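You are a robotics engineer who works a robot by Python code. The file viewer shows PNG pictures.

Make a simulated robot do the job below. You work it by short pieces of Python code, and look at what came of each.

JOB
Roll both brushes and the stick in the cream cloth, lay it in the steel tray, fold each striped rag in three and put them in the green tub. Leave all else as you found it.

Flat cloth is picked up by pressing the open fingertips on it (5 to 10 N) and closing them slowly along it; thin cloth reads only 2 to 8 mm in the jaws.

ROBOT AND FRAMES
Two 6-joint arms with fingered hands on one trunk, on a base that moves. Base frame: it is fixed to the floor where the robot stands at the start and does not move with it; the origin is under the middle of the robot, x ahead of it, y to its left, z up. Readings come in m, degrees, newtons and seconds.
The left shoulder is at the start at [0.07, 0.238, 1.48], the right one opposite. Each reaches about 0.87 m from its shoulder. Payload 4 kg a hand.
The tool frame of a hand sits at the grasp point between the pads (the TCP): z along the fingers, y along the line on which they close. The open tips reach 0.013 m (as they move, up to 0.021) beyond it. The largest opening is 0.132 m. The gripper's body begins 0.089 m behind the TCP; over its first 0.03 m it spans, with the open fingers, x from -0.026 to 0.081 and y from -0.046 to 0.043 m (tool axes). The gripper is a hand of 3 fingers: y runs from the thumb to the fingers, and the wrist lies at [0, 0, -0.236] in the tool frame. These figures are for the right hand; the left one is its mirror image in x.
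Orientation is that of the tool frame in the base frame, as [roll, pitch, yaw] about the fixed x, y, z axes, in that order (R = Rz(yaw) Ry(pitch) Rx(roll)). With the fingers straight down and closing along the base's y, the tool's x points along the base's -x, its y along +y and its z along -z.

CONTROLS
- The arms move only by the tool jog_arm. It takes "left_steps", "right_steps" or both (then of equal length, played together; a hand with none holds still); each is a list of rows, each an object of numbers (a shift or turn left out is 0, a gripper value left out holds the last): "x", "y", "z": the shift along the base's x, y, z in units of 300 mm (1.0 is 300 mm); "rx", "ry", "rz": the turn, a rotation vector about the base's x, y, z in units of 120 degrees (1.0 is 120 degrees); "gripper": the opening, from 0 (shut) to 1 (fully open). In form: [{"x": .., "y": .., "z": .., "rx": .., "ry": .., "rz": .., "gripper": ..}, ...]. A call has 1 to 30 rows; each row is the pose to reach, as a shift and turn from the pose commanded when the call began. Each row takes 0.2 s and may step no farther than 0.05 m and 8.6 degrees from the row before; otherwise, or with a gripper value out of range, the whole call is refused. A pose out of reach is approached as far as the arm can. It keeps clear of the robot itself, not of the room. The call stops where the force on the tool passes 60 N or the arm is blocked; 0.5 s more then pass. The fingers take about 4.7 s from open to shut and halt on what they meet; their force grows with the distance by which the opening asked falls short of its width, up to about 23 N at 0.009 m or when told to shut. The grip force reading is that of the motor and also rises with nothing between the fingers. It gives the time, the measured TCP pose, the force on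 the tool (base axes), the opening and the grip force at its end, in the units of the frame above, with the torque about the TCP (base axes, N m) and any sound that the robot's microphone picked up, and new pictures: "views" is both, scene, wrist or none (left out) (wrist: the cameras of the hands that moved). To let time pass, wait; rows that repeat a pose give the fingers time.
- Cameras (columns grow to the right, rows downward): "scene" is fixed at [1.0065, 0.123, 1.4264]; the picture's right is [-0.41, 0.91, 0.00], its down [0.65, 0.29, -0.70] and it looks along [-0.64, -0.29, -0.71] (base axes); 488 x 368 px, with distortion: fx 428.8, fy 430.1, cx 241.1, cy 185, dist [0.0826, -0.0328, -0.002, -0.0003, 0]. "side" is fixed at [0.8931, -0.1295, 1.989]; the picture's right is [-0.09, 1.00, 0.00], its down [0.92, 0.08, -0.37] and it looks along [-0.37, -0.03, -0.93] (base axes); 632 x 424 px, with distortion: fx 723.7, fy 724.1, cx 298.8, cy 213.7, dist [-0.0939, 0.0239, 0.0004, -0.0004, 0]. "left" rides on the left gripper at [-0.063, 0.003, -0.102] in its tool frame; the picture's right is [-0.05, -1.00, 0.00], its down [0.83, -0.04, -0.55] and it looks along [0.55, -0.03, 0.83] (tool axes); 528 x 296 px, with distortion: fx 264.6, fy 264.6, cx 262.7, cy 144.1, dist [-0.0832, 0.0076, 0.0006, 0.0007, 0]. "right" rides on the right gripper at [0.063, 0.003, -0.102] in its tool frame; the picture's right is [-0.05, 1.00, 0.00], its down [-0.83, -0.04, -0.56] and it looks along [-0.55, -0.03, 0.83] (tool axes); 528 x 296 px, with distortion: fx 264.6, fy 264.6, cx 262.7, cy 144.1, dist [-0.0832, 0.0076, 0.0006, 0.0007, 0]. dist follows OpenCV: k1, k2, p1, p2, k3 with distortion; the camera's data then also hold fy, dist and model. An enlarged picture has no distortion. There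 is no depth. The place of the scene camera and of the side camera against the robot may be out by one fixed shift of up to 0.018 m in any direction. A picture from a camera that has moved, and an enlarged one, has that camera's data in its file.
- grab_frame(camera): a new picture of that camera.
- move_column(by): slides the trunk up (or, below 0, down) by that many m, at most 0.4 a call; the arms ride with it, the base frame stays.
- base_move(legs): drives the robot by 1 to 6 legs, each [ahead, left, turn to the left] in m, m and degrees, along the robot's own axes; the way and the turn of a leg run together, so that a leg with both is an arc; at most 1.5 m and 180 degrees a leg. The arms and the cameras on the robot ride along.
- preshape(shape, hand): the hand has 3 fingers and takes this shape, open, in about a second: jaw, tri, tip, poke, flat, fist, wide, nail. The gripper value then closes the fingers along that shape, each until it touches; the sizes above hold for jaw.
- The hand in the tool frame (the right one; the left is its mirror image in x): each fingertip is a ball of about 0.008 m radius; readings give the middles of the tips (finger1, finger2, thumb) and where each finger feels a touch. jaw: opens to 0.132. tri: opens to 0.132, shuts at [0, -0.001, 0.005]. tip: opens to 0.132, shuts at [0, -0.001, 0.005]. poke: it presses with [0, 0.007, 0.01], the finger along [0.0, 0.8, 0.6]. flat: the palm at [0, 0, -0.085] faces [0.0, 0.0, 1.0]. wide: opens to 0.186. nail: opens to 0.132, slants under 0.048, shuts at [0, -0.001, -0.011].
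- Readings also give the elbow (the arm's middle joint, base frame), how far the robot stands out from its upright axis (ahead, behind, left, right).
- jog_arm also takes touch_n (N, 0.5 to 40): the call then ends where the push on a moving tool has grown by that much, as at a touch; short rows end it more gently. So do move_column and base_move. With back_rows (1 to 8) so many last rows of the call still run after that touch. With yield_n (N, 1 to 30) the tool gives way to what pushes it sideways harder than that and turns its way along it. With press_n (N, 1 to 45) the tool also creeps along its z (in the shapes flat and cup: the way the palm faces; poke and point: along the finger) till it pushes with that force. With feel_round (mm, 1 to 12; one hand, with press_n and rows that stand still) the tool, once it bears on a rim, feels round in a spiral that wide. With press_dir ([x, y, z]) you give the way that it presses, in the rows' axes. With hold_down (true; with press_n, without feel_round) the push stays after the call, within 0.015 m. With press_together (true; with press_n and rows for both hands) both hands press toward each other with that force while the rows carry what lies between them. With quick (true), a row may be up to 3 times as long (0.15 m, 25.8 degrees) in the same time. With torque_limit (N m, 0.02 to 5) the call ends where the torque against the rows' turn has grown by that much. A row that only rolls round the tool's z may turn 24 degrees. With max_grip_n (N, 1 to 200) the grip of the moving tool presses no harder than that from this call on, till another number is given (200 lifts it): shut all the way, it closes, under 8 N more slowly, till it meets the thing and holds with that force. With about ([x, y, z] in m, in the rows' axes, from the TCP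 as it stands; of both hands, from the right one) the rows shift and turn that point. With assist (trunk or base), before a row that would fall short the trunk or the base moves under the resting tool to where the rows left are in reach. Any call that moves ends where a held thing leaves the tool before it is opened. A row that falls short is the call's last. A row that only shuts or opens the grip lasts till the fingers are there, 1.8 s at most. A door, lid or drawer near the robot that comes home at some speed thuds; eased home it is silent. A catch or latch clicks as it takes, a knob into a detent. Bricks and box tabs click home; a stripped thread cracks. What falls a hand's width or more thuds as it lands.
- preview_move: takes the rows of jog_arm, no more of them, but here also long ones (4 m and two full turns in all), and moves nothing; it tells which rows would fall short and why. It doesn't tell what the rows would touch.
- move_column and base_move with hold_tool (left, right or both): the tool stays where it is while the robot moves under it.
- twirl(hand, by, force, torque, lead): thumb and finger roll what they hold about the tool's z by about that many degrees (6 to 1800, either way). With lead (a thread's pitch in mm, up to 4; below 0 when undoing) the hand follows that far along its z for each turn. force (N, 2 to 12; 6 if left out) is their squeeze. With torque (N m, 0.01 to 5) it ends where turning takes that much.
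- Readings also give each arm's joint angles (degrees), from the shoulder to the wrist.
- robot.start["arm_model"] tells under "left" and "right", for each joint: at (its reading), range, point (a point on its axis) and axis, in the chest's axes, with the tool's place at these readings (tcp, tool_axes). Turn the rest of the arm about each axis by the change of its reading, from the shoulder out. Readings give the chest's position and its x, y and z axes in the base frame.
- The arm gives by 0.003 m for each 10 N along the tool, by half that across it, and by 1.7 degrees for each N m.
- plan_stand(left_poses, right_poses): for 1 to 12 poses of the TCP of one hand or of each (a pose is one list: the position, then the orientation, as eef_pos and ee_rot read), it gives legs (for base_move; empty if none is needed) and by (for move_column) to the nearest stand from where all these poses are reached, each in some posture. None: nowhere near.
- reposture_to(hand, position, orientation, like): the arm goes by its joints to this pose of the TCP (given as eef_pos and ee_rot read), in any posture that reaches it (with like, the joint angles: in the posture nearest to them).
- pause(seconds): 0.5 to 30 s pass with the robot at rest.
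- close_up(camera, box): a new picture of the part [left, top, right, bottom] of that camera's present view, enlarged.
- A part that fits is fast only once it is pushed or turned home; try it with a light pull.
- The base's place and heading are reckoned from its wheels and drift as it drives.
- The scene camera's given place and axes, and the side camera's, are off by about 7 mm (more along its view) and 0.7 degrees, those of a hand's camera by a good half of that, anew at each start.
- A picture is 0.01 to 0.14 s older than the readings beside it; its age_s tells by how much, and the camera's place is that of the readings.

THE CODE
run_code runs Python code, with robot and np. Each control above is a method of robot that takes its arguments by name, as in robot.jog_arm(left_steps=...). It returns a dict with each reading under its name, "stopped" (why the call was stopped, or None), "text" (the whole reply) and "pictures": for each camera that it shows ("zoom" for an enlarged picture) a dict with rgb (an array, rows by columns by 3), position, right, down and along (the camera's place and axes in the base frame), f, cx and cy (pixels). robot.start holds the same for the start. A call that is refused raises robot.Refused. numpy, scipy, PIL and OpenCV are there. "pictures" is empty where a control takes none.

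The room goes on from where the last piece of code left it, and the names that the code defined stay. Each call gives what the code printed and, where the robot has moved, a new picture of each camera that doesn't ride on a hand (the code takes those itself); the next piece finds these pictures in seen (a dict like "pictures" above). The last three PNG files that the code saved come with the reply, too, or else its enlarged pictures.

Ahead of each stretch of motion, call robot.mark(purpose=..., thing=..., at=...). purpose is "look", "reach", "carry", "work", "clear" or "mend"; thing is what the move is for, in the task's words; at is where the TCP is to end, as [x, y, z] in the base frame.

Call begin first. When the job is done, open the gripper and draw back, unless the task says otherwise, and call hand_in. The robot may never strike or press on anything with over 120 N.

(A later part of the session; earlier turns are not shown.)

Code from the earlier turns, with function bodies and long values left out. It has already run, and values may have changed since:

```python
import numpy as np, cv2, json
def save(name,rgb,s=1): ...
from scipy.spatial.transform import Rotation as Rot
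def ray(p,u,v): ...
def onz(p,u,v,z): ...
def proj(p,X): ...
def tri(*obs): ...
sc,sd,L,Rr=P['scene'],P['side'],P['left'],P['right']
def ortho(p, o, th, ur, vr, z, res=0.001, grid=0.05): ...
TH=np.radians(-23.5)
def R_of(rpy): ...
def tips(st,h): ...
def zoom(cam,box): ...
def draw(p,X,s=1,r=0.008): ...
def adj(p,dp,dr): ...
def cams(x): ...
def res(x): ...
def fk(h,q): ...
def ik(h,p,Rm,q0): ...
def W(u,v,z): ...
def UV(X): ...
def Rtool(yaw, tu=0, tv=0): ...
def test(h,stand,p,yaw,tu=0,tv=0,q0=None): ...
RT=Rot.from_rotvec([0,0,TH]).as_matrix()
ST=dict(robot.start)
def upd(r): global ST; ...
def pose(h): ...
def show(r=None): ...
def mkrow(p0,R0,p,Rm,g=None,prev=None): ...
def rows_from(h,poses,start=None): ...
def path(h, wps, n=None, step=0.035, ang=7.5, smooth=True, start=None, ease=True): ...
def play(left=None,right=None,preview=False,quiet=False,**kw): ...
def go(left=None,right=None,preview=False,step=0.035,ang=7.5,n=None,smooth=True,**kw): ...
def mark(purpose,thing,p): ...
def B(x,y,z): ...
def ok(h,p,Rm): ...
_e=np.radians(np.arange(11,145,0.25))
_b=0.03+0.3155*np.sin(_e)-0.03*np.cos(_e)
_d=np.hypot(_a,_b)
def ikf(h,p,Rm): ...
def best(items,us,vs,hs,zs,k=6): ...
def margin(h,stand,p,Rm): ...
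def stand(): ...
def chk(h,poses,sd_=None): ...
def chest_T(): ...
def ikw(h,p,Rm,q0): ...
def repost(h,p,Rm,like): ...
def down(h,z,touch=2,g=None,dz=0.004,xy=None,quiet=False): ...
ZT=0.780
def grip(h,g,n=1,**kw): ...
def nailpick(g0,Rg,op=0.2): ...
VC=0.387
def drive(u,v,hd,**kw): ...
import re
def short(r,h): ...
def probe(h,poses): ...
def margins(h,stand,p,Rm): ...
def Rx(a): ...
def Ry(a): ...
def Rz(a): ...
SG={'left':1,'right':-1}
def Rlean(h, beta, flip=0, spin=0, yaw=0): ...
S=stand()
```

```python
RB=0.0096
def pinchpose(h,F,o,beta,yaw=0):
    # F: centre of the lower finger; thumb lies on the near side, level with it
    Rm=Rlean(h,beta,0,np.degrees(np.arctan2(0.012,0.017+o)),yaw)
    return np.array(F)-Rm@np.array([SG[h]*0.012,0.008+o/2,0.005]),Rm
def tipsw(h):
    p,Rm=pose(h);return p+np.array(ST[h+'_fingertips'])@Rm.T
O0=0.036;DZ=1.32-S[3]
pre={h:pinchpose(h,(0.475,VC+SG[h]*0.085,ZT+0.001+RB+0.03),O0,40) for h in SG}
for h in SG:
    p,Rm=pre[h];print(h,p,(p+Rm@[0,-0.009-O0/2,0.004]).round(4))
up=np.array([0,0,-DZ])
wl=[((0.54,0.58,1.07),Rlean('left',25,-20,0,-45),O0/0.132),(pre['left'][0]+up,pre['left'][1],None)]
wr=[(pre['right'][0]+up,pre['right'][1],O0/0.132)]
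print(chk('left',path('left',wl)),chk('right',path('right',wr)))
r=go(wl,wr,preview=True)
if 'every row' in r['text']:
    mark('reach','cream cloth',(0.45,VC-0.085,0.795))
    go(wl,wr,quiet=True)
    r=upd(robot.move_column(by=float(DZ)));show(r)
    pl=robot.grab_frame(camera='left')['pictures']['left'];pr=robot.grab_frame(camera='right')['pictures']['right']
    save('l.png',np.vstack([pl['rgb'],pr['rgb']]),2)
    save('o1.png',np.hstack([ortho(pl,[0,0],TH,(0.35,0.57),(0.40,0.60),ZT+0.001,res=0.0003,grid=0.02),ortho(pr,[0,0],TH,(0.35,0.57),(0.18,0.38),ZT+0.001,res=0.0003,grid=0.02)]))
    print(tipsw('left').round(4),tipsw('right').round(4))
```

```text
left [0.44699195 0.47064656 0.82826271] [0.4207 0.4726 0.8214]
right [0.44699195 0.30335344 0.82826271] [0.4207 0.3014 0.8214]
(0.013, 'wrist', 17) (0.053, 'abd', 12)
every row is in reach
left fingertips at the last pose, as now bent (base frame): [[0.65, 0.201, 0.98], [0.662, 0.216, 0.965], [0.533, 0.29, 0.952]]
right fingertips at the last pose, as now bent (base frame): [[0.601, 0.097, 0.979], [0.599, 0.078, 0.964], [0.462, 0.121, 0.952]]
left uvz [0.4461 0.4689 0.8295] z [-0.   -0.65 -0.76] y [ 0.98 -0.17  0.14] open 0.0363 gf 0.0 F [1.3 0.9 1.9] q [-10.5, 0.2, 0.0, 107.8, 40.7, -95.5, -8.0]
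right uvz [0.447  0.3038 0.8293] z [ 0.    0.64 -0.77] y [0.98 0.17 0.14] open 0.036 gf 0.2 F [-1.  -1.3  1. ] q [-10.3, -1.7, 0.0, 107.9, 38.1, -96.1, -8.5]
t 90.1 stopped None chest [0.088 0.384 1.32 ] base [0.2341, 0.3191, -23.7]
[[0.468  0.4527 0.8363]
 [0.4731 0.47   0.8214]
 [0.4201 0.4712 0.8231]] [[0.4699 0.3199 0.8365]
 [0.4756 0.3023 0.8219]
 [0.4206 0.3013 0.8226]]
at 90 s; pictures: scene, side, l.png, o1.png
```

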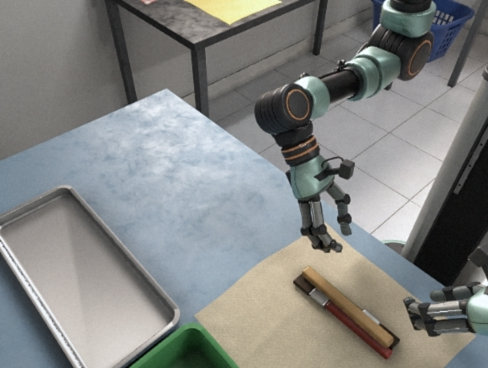

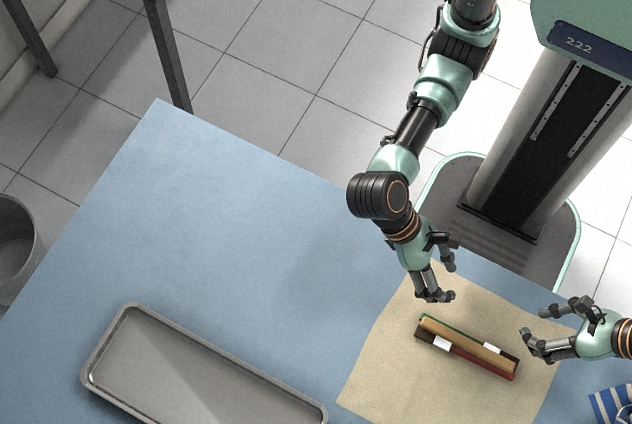

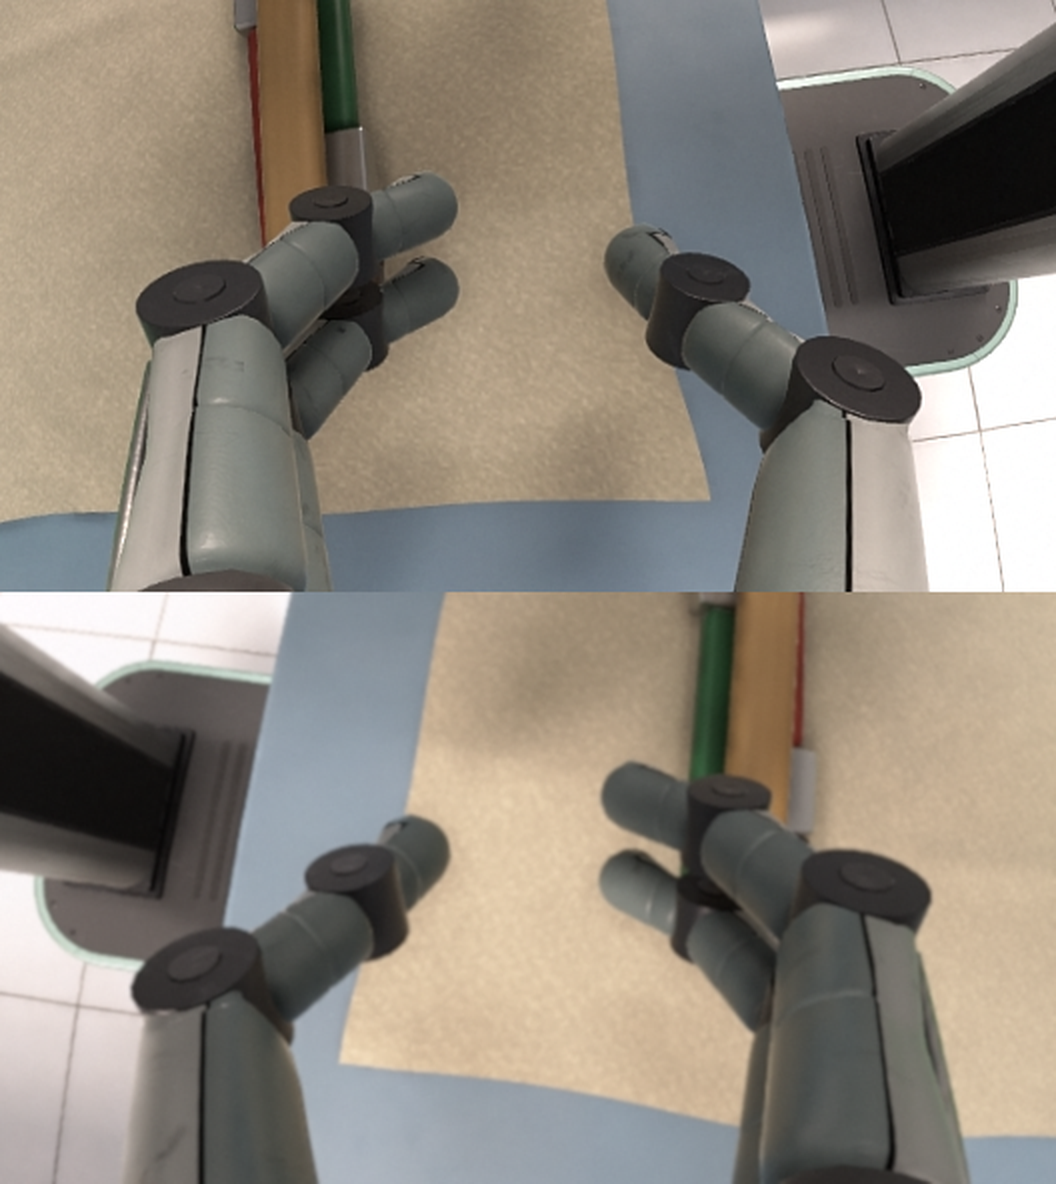

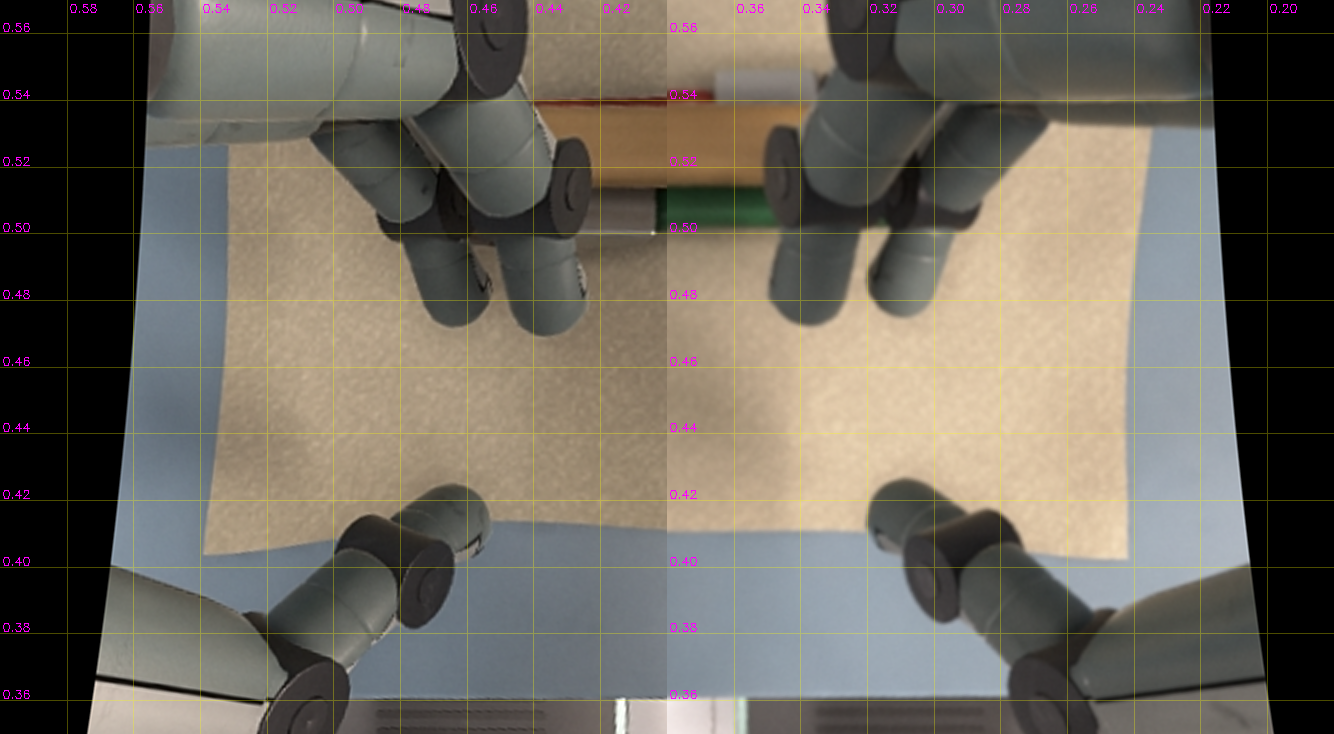

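```python
Fs={'left':np.array([0.474,0.472,ZT+0.001+RB]),'right':np.array([0.4725,0.302,ZT+0.001+RB])}
def approach(Fs,o,beta,yaw=0,gap=0.002,pp=None):
    pp=pp or pinchpose
    a={}
    for h in Fs:
        p,Rm=pp(h,Fs[h]+[0,0,gap],o,beta,yaw);a[h]=[(p+[0,0,0.008],Rm,None),(p,Rm,None)]
    return go(**a,step=0.012,quiet=True)
def press(hs,n=4,N=7):
    rows={h+'_steps':[{'x':0.0}]*n for h in hs}
    r=upd(robot.jog_arm(**rows,press_n=N,press_dir=[0,0,-1]));show(r);return r
def closepinch(Fs,o0,beta,yaw=0,N=7,move=0.0,pp=None,gn=200):
    pp=pp or pinchpose
    os_=list(np.arange(o0-0.004,0.0119,-0.004))+[0.008,0.004,0.002,0.002,0.002]
    rows={}
    for h in Fs:
        st0=pp(h,Fs[h],o0,beta,yaw);ps=[]
        for o in os_:
            dF=np.array(move)*(o0-o)/o0
            p,Rm=pp(h,Fs[h]+dF,max(o,0.006),beta,yaw);ps.append((p,Rm,o/0.132 if o>0.0119 else 0.0))
        rows[h+'_steps']=rows_from(h,ps,st0)
    r=upd(robot.jog_arm(**rows,press_n=N,press_dir=[0,0,-1],max_grip_n=gn));show(r);return r
approach(Fs,O0,40)
r=press(['left','right'],5,7)
print(tipsw('left').round(4),tipsw('right').round(4))
```

```text
left uvz [0.4461 0.4709 0.7985] z [-0.   -0.64 -0.77] y [ 0.98 -0.17  0.14] open 0.0357 gf 0.1 F [0.6 1.1 7.9] q [-10.2, 0.4, 0.0, 102.0, 40.4, -91.3, -11.5]
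right uvz [0.4443 0.3032 0.7981] z [-0.    0.65 -0.76] y [0.98 0.17 0.14] open 0.036 gf 0.0 F [-0.7 -0.6  6.7] q [-10.4, -0.8, 0.0, 101.9, 39.6, -91.4, -11.8]
t 92.6 stopped None chest [0.087 0.384 1.32 ] base [0.234, 0.3191, -23.7]
  | left_touch: [-, -, [0.0059, -0.0301, 0.0125]]
  | right_touch: [-, -, [-0.0053, -0.0294, 0.0144]]
  | left joints allow a turn about the tool's z of: [160.0, -180.0]
  | right joints allow a turn about the tool's z of: [180.0, -160.0]
[[0.468  0.4548 0.8053]
 [0.4731 0.4721 0.7904]
 [0.4201 0.4733 0.7921]] [[0.4673 0.3192 0.8055]
 [0.4729 0.3017 0.7906]
 [0.4191 0.3013 0.7911]]
at 93 s; pictures: scene, side
```

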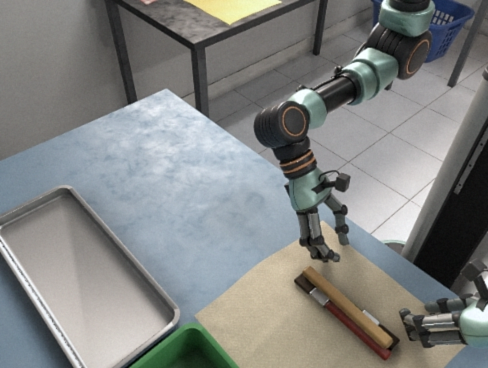

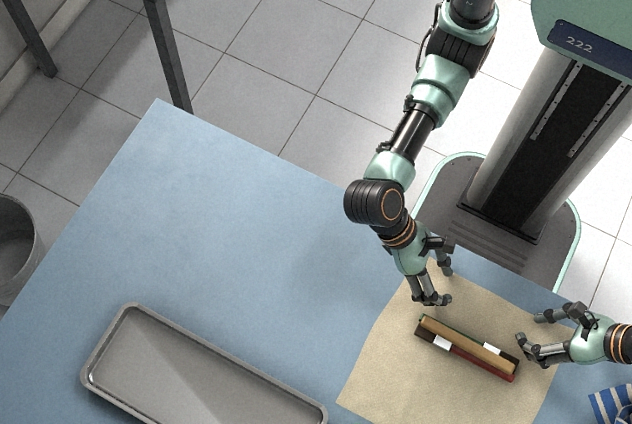

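```python
XO=0.0095
def pinchpose(h,F,o,beta,yaw=0,xo=None):
    xo=XO if xo is None else xo
    Rm=Rlean(h,beta,0,np.degrees(np.arctan2(xo,0.017+o)),yaw)
    return np.array(F)-Rm@np.array([SG[h]*0.012,0.008+o/2,0.005]),Rm
os_=[O0]+list(np.arange(O0-0.004,0.0119,-0.004))+[0.008,0.004,0.002,0.002,0.002]
rows={}
for h in Fs:
    st0=pinchpose(h,Fs[h],O0,40,xo=0.012);ps=[]
    for o in os_:
        p,Rm=pinchpose(h,Fs[h]+[-0.004*(O0-o)/O0,0,-0.001],max(o,0.006),40);ps.append((p,Rm,o/0.132 if o>0.0119 else 0.0))
    rows[h+'_steps']=rows_from(h,ps,st0)
mark('work','cream cloth',(0.46,VC-0.085,0.798))
r=upd(robot.jog_arm(**rows,press_n=7,press_dir=[0,0,-1],max_grip_n=200,views='wrist'));show(r)
print(tipsw('left').round(4),tipsw('right').round(4))
pr=r['pictures']['right'];pl=r['pictures']['left']
save('l.png',np.vstack([pl['rgb'],pr['rgb']]),2)
z=zoom('scene',[270,200,488,368]);save('z.png',z['rgb'],2)
```

```text
left uvz [0.4491 0.4698 0.7975] z [ 0.01 -0.64 -0.77] y [ 0.98 -0.15  0.13] open 0.0155 gf 18.7 F [1.4 0.8 2.2] q [-10.2, 0.0, 0.0, 101.9, 39.9, -90.8, -10.1]
right uvz [0.4479 0.3039 0.7974] z [ 0.    0.65 -0.76] y [0.98 0.15 0.13] open 0.0146 gf 20.0 F [-0.7 -1.7  1.1] q [-10.0, -1.0, 0.0, 101.5, 39.5, -91.1, -10.8]
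t 93.9 stopped stopped in row 4 (left hand): the held thing left the tool; the commanded pose is now the measured one chest [0.088 0.384 1.32 ] base [0.2341, 0.3191, -23.7]
  | left joints allow a turn about the tool's z of: [160.0, -180.0]
  | right joints allow a turn about the tool's z of: [180.0, -160.0]
  | stopped in row 4 (left hand): the held thing left the tool; the commanded pose is now the measured one
[[0.4525 0.4598 0.8059]
 [0.4573 0.4773 0.7903]
 [0.4461 0.4724 0.7989]] [[0.4511 0.3139 0.8057]
 [0.456  0.2959 0.7895]
 [0.4445 0.3018 0.799 ]]
at 94 s; pictures: scene, side, l.png, z.png
```

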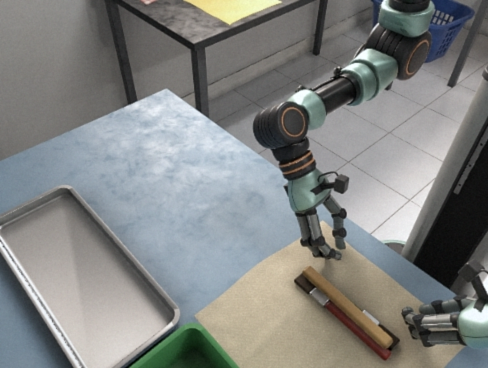

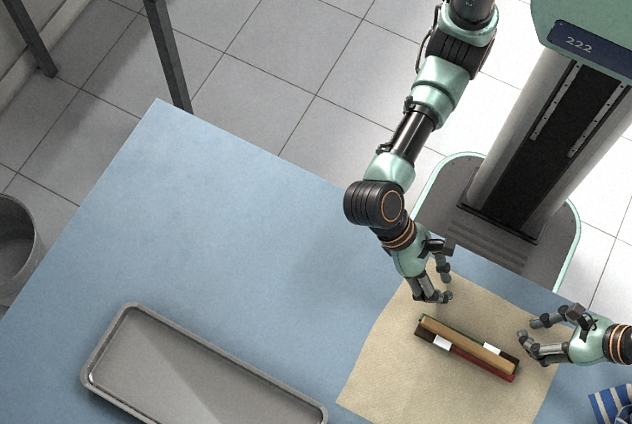

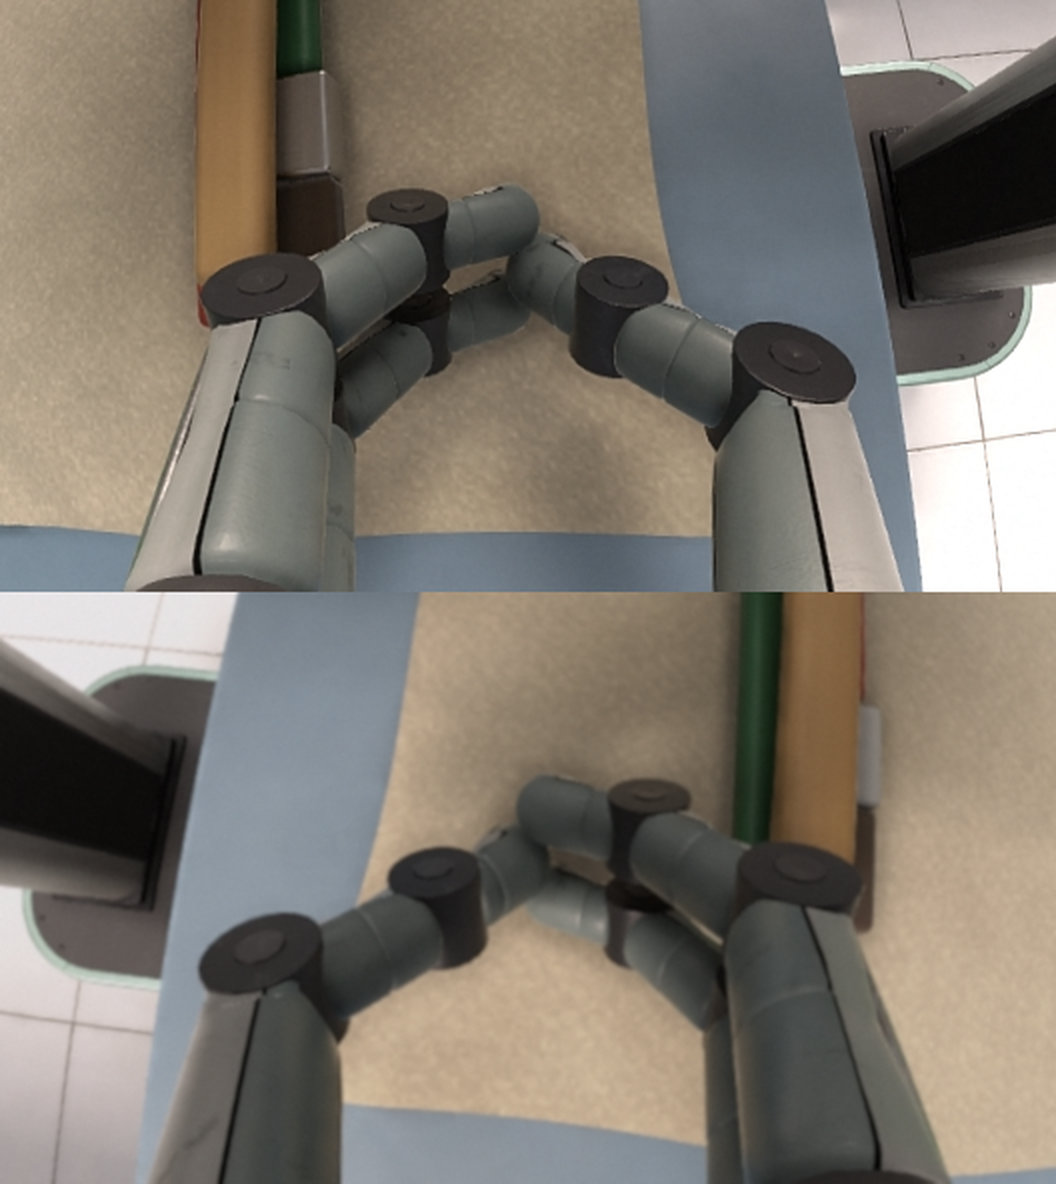

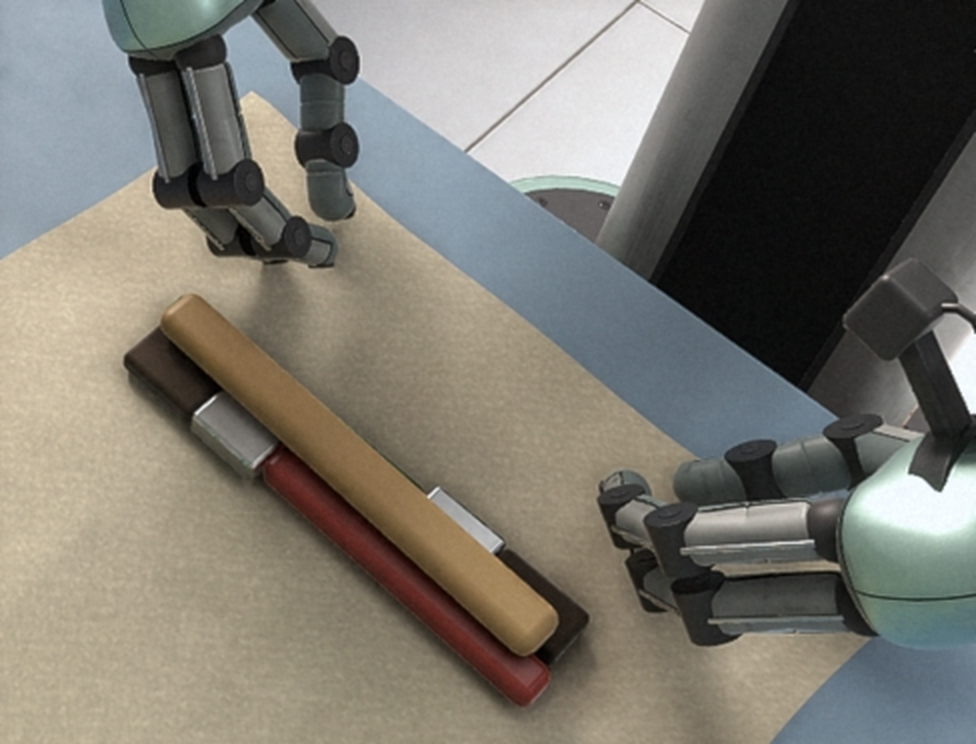

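```python
r=robot.grab_frame(camera='left');pl=r['pictures']['left'];print(r['text'])
pr=robot.grab_frame(camera='right')['pictures']['right']
save('l.png',np.vstack([pl['rgb'],pr['rgb']]),2)
z=zoom('scene',[270,200,488,368]);save('z.png',z['rgb'],2)
save('o1.png',np.hstack([ortho(pl,[0,0],TH,(0.35,0.57),(0.40,0.60),ZT+0.001,res=0.0003,grid=0.02),ortho(pr,[0,0],TH,(0.35,0.57),(0.18,0.38),ZT+0.001,res=0.0003,grid=0.02)]))
```

```text
taken
at 94 s; pictures: l.png, z.png, o1.png
```

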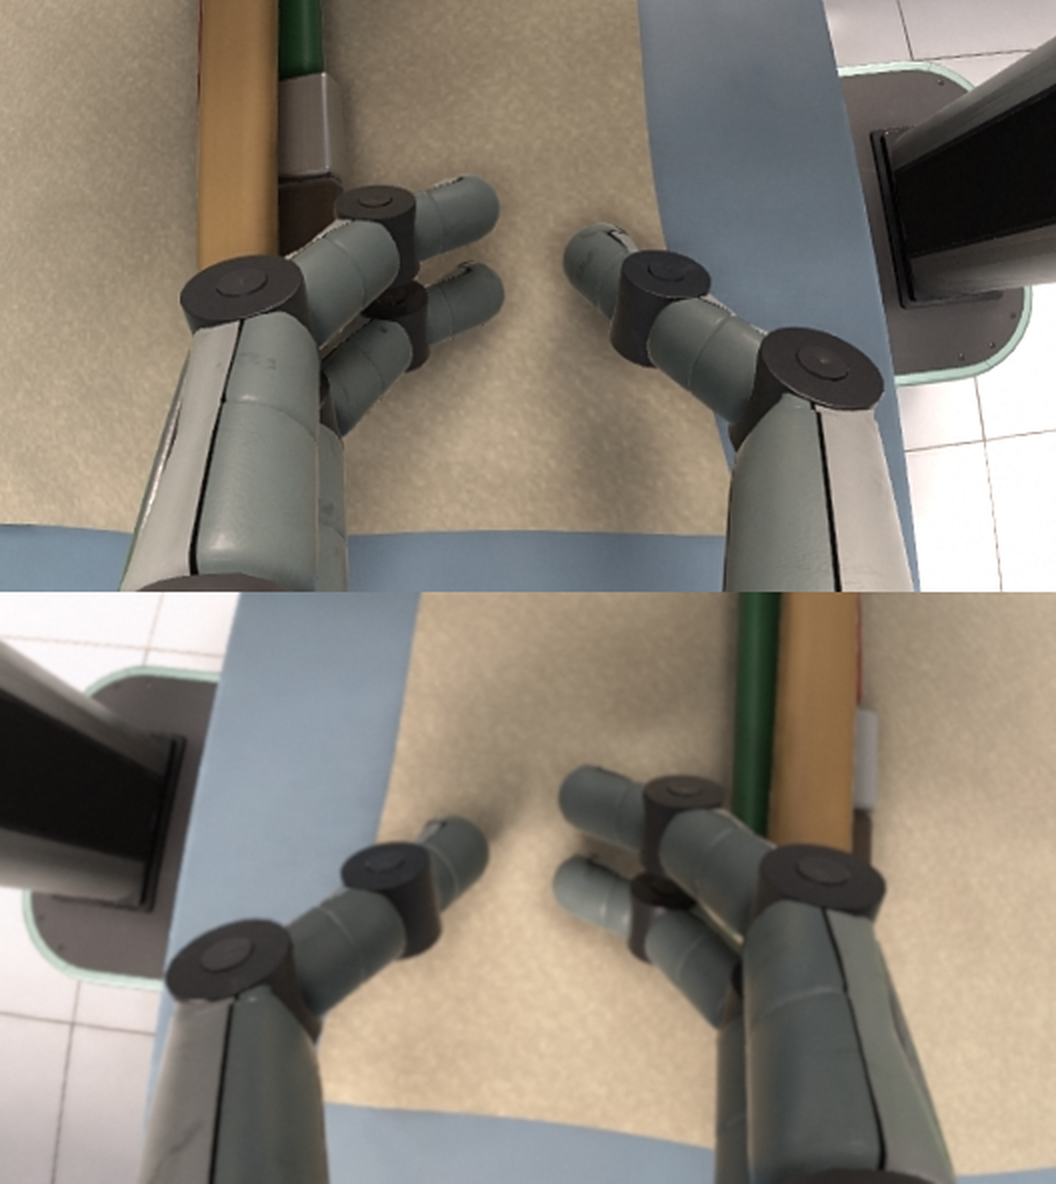

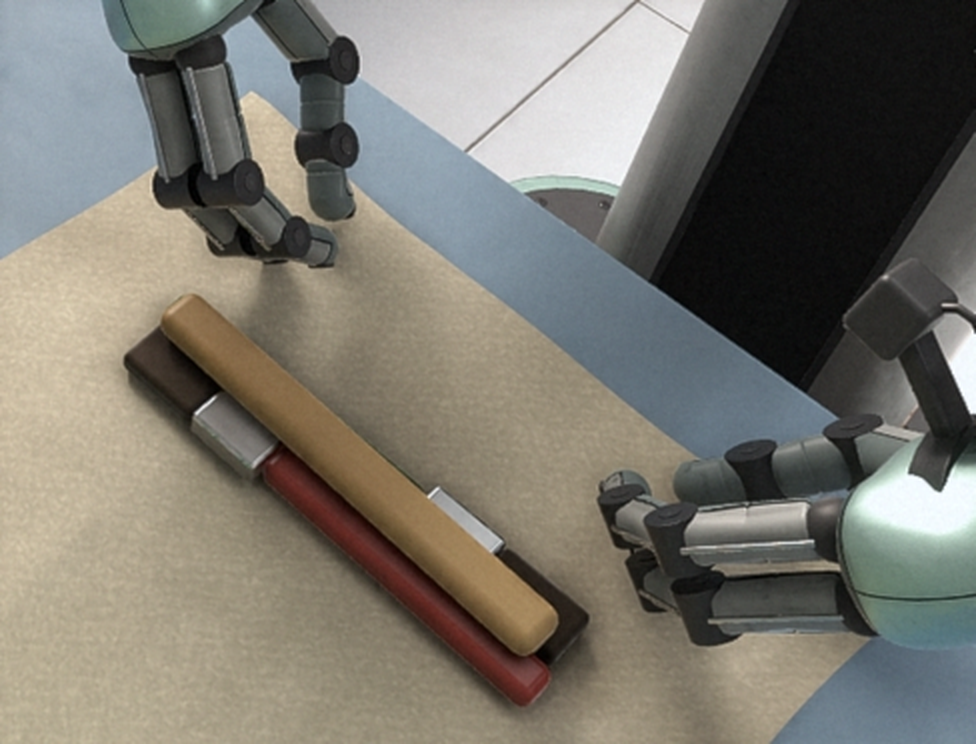

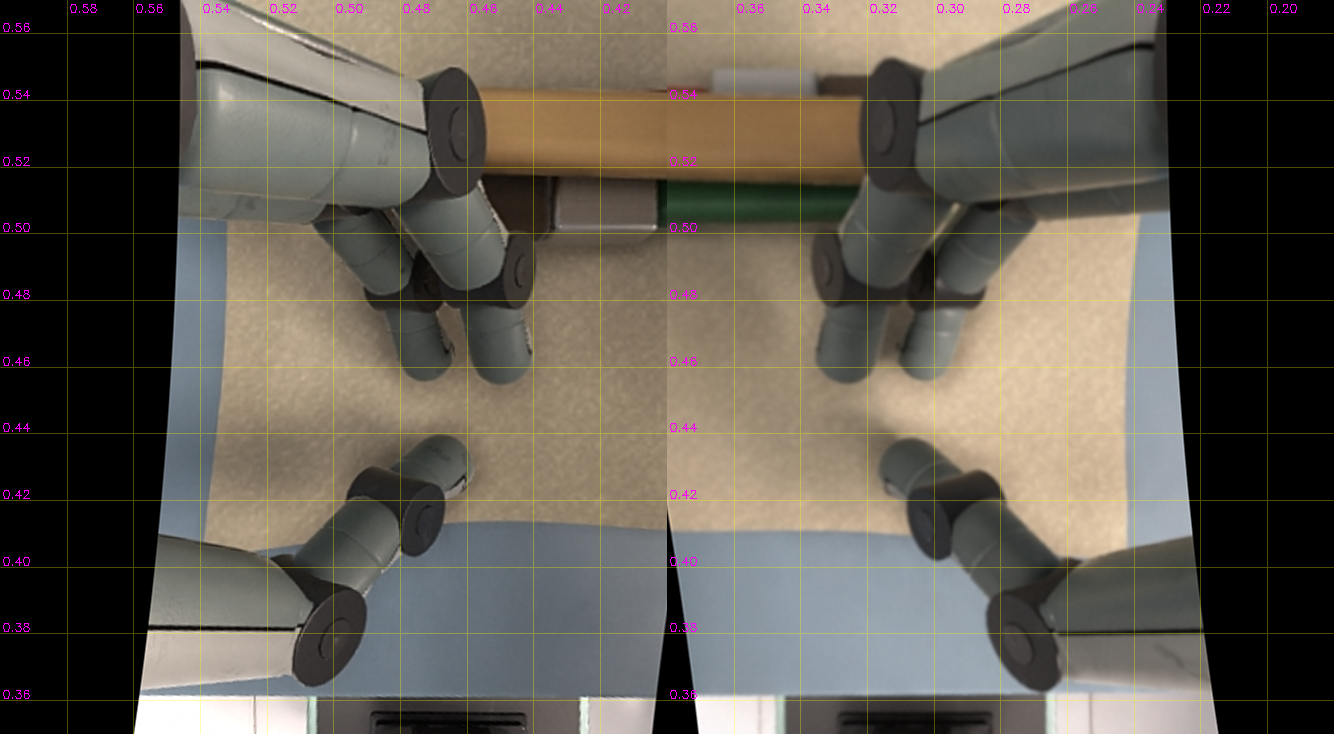

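```python
mark('mend','cream cloth',(0.447,VC-0.085,0.798))
O0=0.038;XO=0.008
Fs={'left':np.array([0.476,0.472,0.7895]),'right':np.array([0.4745,0.302,0.7895])}
a={}
for h in Fs:
    p,Rm=pinchpose(h,Fs[h]+[0,0,0.004],O0,40);a[h]=[(p,Rm,O0/0.132)]*4
play(**a,quiet=True)
r=press(['left','right'],6,8)
print(tipsw('left').round(4),tipsw('right').round(4))
print(ST['left_fingertips'],ST['right_fingertips'],ST['left_wrist_torque'],ST['right_wrist_torque'])
z=zoom('scene',[305,215,365,275]);save('z.png',z['rgb'],2)
z=zoom('right',[160,70,380,190]);save('z2.png',z['rgb'],2)
```

```text
left uvz [0.4482 0.469  0.7985] z [ 0.01 -0.64 -0.77] y [ 0.99 -0.11  0.1 ] open 0.0381 gf 0.0 F [1.8 0.6 7.8] q [-10.3, -0.1, 0.0, 102.1, 39.7, -90.8, -7.4]
right uvz [0.4472 0.3061 0.7983] z [ 0.01  0.64 -0.76] y [0.99 0.11 0.1 ] open 0.0381 gf 0.0 F [-0.9 -0.4  8.4] q [-10.3, -1.6, 0.0, 101.9, 38.6, -91.0, -8.0]
t 96.8 stopped None chest [0.087 0.384 1.321] base [0.2341, 0.3191, -23.7]
  | left_touch: [-, [0.0155, 0.0273, 0.0146], -]
  | right_touch: [-, [-0.0163, 0.0262, 0.0143], -]
  | left joints allow a turn about the tool's z of: [160.0, -180.0]
  | right joints allow a turn about the tool's z of: [180.0, -160.0]
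[[0.4736 0.4532 0.8049]
 [0.4763 0.4723 0.7899]
 [0.4211 0.4691 0.793 ]] [[0.4722 0.3214 0.805 ]
 [0.4762 0.3036 0.7897]
 [0.42   0.3053 0.7916]]
[[-0.0123, 0.0274, 0.0055], [0.0121, 0.0265, 0.0048], [-0.0005, -0.0274, 0.0039]] [[0.012, 0.0271, 0.0049], [-0.0118, 0.0275, 0.0052], [-0.0007, -0.0277, 0.0044]] [0.12, -0.05, -0.15] [-0.14, -0.36, -0.1]
at 97 s; pictures: scene, side, z.png, z2.png
```

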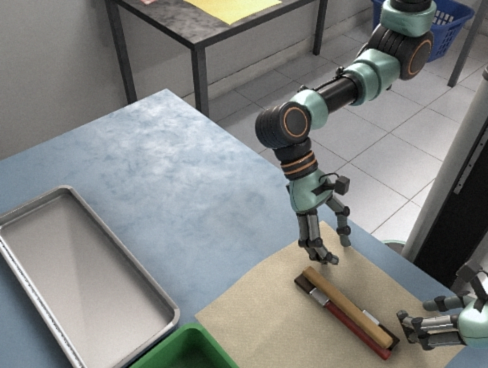

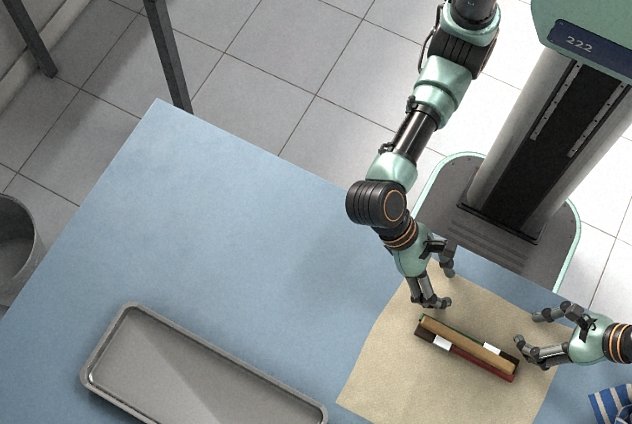

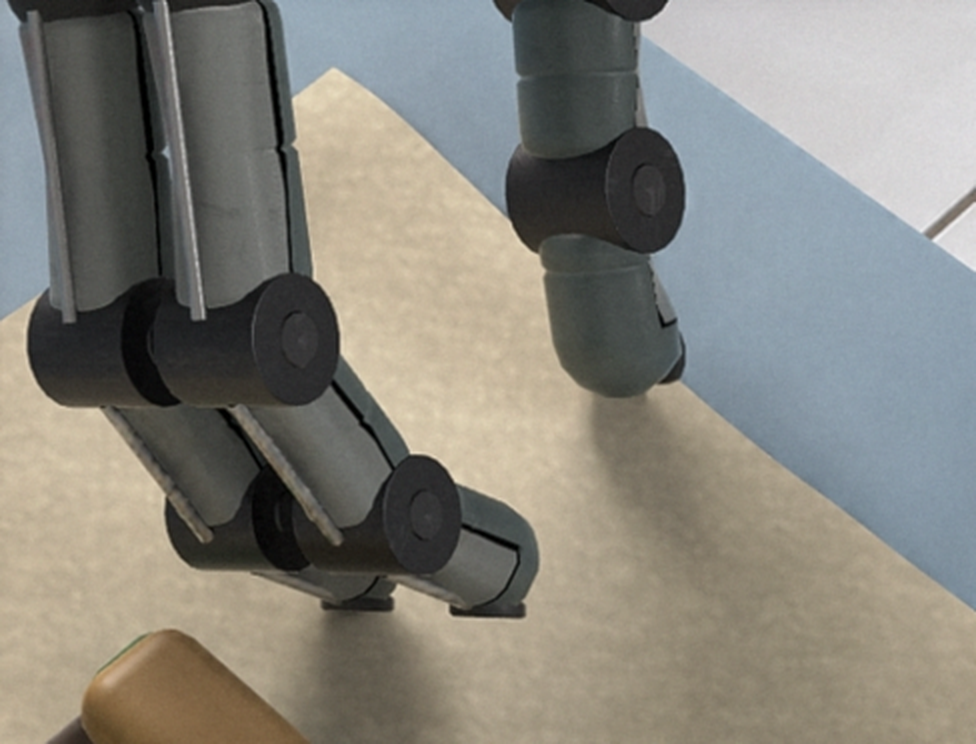

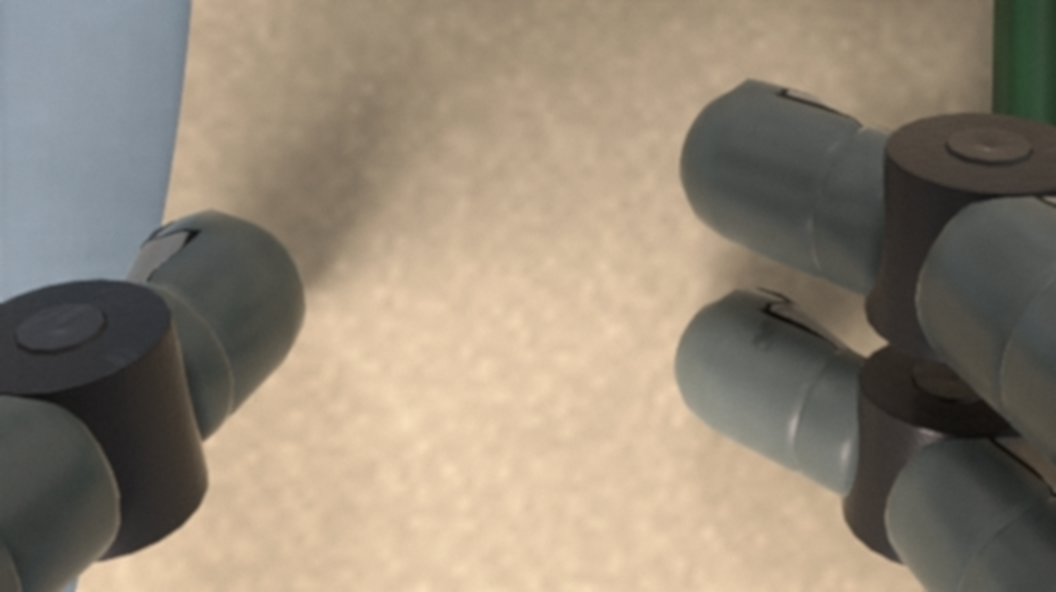

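```python
def shiftrows(d,n,hold=0,g=None):
    out=[]
    for i in range(n+hold):
        v=RT@np.array(d,float)*min(1,(i+1)/n)/0.3;r={'x':float(v[0]),'y':float(v[1]),'z':float(v[2])}
        if g is not None: r['gripper']=g
        out.append(r)
    return out
zs0=zoom('side',[400,240,600,400])
rows=shiftrows([-0.012,0,0],4,1)
r=upd(robot.jog_arm(left_steps=rows,right_steps=rows,press_n=8,press_dir=[0,0,-1],views='wrist'));show(r)
pr=r['pictures']['right'];pl=r['pictures']['left']
print(tipsw('left').round(4),tipsw('right').round(4))
save('o1.png',np.hstack([ortho(pl,[0,0],TH,(0.35,0.57),(0.40,0.60),ZT+0.001,res=0.0003,grid=0.02),ortho(pr,[0,0],TH,(0.35,0.57),(0.18,0.38),ZT+0.001,res=0.0003,grid=0.02)]))
zs1=zoom('side',[400,240,600,400]);save('z.png',np.hstack([zs0['rgb'],zs1['rgb']]))
# slant of the last finger link against the opening, from earlier hand-camera pictures
cam={'position':np.array([0.063,0.003,-0.102]),'right':np.array([-0.052,0.9987,0]),'down':np.array([-0.8318,-0.044,-0.5534]),'along':np.array([-0.5528,-0.0276,0.8329]),'f':264.6,'cx':262.7,'cy':144.1,'dist':Rr['dist']}
def onx(u,v,x):
    o,w=ray(cam,u/2-.25,v/2-.25);return o+w*(x-o[0])/w[0]
for o,t,f in((0.1318,(183,287),(888,208)),(0.0493,(325,275),(760,200)),(0.037,(347,273),(730,200)),(0,(427,266),(650,200))):
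    a=onx(*t,0.012);b=onx(*f,0.0225)
    print(o,a.round(4),b.round(4),'thumb slant',np.degrees(np.arctan2(-0.009-o/2-a[1],0.004-a[2])).round(),'finger',np.degrees(np.arctan2(b[1]-0.008-o/2,0.005-b[2])).round())
```

```text
left uvz [0.438  0.4691 0.7984] z [ 0.01 -0.64 -0.77] y [ 0.99 -0.11  0.11] open 0.0381 gf 0.0 F [3.4 0.5 7.8] q [-12.3, -0.1, 0.0, 104.0, 39.8, -90.5, -7.6]
right uvz [0.4366 0.3052 0.7983] z [ 0.01  0.64 -0.76] y [0.99 0.11 0.1 ] open 0.0384 gf 0.1 F [ 0.9 -1.1  6.5] q [-12.3, -1.5, 0.0, 103.8, 38.6, -90.8, -8.2]
t 98.3 stopped None chest [0.088 0.384 1.32 ] base [0.2341, 0.3191, -23.7]
  | left_touch: [-, [0.0165, 0.027, 0.0145], -]
  | right_touch: [-, [-0.0157, 0.0268, 0.015], -]
  | left joints allow a turn about the tool's z of: [160.0, -180.0]
  | right joints allow a turn about the tool's z of: [180.0, -160.0]
[[0.4632 0.4533 0.8048]
 [0.4671 0.4727 0.7892]
 [0.4108 0.4693 0.7928]] [[0.4616 0.3204 0.805 ]
 [0.4656 0.3026 0.7897]
 [0.4094 0.3045 0.7916]]
0.1318 [ 0.012  -0.0663 -0.0193] [ 0.0225  0.0643 -0.0204] thumb slant -20.0 finger -21.0
0.0493 [ 0.012  -0.038  -0.0174] [ 0.0225  0.0431 -0.0155] thumb slant 11.0 finger 27.0
0.037 [ 0.012  -0.0337 -0.0171] [ 0.0225  0.0378 -0.015 ] thumb slant 17.0 finger 29.0
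0 [ 0.012  -0.0184 -0.0159] [ 0.0225  0.0236 -0.0137] thumb slant 25.0 finger 40.0
at 98 s; pictures: scene, side, o1.png, z.png
```

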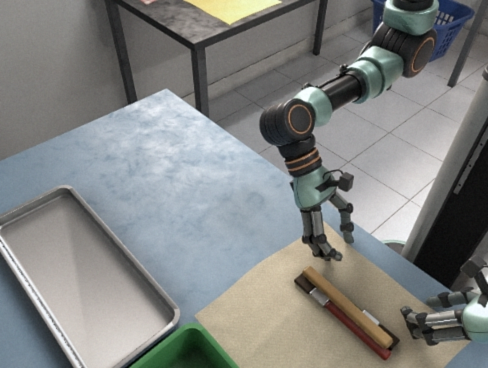

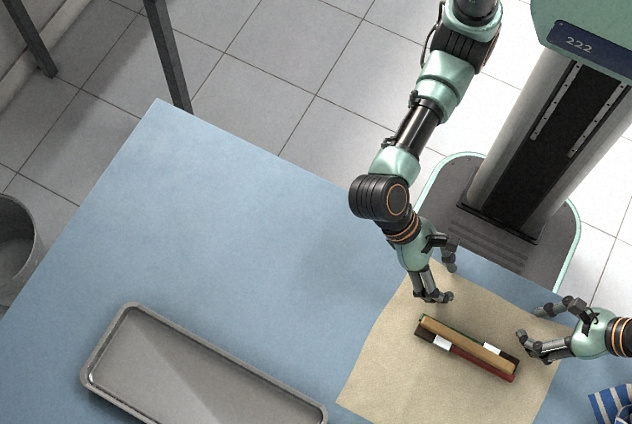

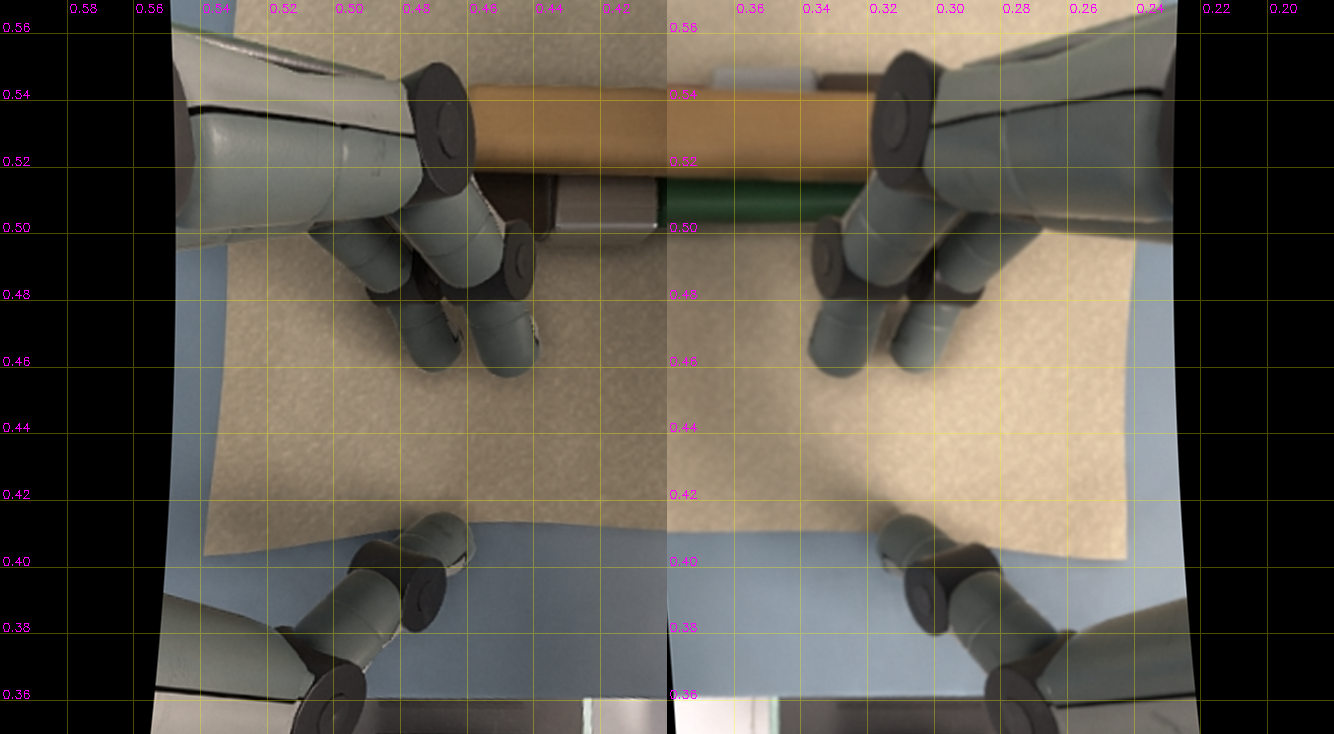

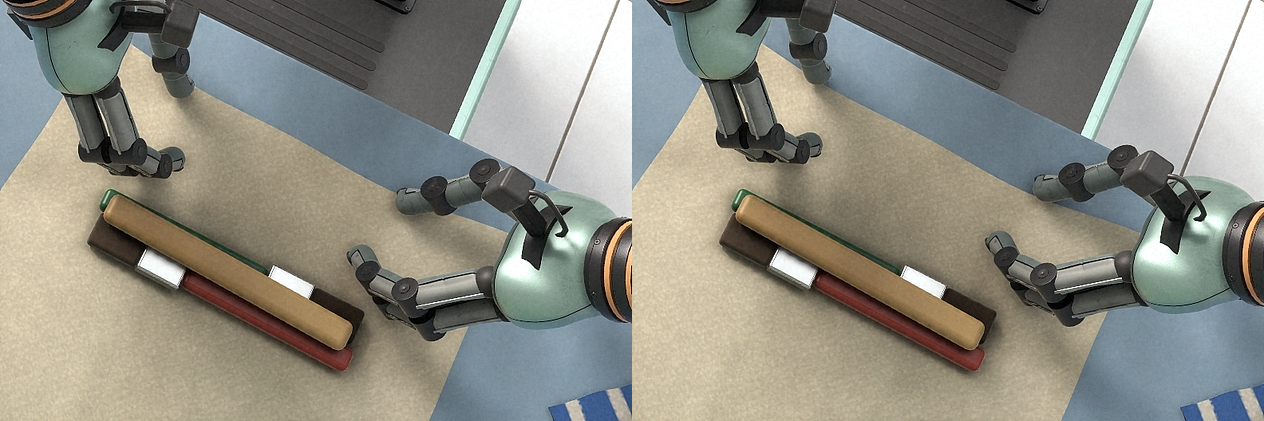

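```python
def fpose(h,F,o,Rm):
    # pose that puts the lower (outer) finger's centre at F
    return np.array(F)-Rm@np.array([SG[h]*0.012,0.008+o/2,0.005])
VL={'left':0.475,'right':0.305}
mark('reach','cream cloth',(0.385,0.305,0.79))
a={}
os_=np.minimum(0.038+0.0055*np.arange(1,20),0.132)
for h in SG:
    F0=tipsw(h)[1];ps=[]
    for i,o in enumerate(os_):
        t=min(1,(i+1)/10)
        Rm=Rlean(h,40,-15*np.clip((o-0.10)/0.032,0,1),8*(1-t))
        F=np.array([F0[0]+(0.453-F0[0])*t,F0[1]+(VL[h]-F0[1])*t,F0[2]+0.012*min(1,(i+1)/2)-(0.008 if i>=18 else 0.004 if i==17 else 0)])
        ps.append((fpose(h,F,o,Rm),Rm,o/0.132))
    a[h]=ps;print(chk(h,ps))
r=play(**a,preview=True)
if 'every row' in r['text']:
    play(**a,quiet=True)
    r=press(['left','right'],5,5)
    print(tipsw('left').round(4),tipsw('right').round(4),ST['left_fingertips'],ST['right_fingertips'])
```

```text
(0.055, 'abd', 11)
(0.036, 'abd', 13)
every row is in reach
left fingertips at the last pose, as now bent (base frame): [[0.551, 0.258, 0.793], [0.563, 0.273, 0.779], [0.507, 0.288, 0.773]]
right fingertips at the last pose, as now bent (base frame): [[0.497, 0.137, 0.793], [0.493, 0.119, 0.778], [0.446, 0.148, 0.773]]
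left uvz [0.376  0.4688 0.7812] z [ 0.19 -0.64 -0.74] y [ 0.97 -0.    0.25] open 0.1318 gf 0.0 F [1.6 0.7 2.8] q [-30.0, -0.1, 0.0, 112.4, 42.1, -73.5, -14.6]
right uvz [0.3751 0.3107 0.7793] z [ 0.19  0.64 -0.74] y [0.97 0.   0.25] open 0.1314 gf 0.0 F [-1.2 -0.6  3.4] q [-30.2, -3.2, 0.0, 112.1, 39.5, -73.7, -16.2]
t 104.2 stopped None chest [0.087 0.384 1.32 ] base [0.234, 0.3191, -23.7]
  | left joints allow a turn about the tool's z of: [150.0, -180.0]
  | right joints allow a turn about the tool's z of: [180.0, -150.0]
[[0.4471 0.4564 0.802 ]
 [0.4501 0.4742 0.7881]
 [0.3048 0.4669 0.76  ]] [[0.4459 0.3231 0.8015]
 [0.4506 0.3057 0.7865]
 [0.3032 0.3131 0.7571]] [[-0.011, 0.0741, 0.0058], [0.0118, 0.0735, 0.0052], [0.0003, -0.0742, 0.0036]] [[0.0117, 0.0741, 0.0051], [-0.0117, 0.0748, 0.006], [-0.0001, -0.0752, 0.0042]]
at 104 s; pictures: scene, side
```

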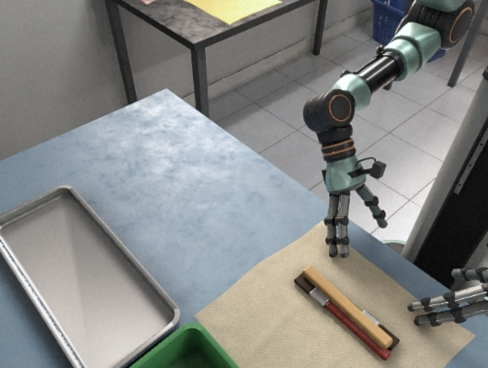

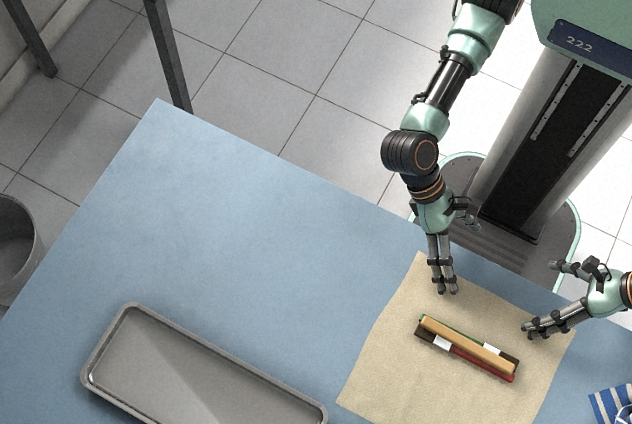

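```python
mark('work','cream cloth',(0.30,0.31,0.779))
rows=[{'x':0.0}]*2+shiftrows([-0.03,0,0],6)
r=upd(robot.jog_arm(left_steps=rows,right_steps=rows,press_n=5,press_dir=[0,0,-1],views='wrist'));show(r)
pr=r['pictures']['right'];pl=r['pictures']['left']
print(tipsw('left').round(4),tipsw('right').round(4))
save('o1.png',np.hstack([ortho(pl,[0,0],TH,(0.30,0.57),(0.40,0.60),ZT+0.001,res=0.0004,grid=0.02),ortho(pr,[0,0],TH,(0.30,0.57),(0.18,0.38),ZT+0.001,res=0.0004,grid=0.02)]))
zs1=zoom('side',[400,240,600,400]);save('z.png',np.hstack([zs0['rgb'],zs1['rgb']]))
```

```text
left uvz [0.3465 0.4692 0.7793] z [ 0.19 -0.64 -0.74] y [ 0.97 -0.    0.25] open 0.1318 gf 0.0 F [2.3 0.7 5.3] q [-35.3, 0.0, 0.0, 114.7, 42.8, -71.0, -16.9]
right uvz [0.3469 0.3108 0.7792] z [ 0.2   0.64 -0.74] y [0.96 0.   0.26] open 0.1314 gf 0.1 F [ 0.3 -1.3  5.6] q [-35.3, -3.5, 0.0, 114.7, 40.1, -71.6, -18.6]
t 106.2 stopped None chest [0.086 0.384 1.32 ] base [0.2341, 0.3191, -23.7]
  | left joints allow a turn about the tool's z of: [150.0, -180.0]
  | right joints allow a turn about the tool's z of: [190.0, -150.0]
[[0.4174 0.4568 0.8006]
 [0.4221 0.4748 0.7871]
 [0.2754 0.4673 0.7576]] [[0.4175 0.3233 0.8021]
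 [0.4218 0.3058 0.7872]
 [0.2752 0.3132 0.7563]]
at 106 s; pictures: scene, side, o1.png, z.png
```

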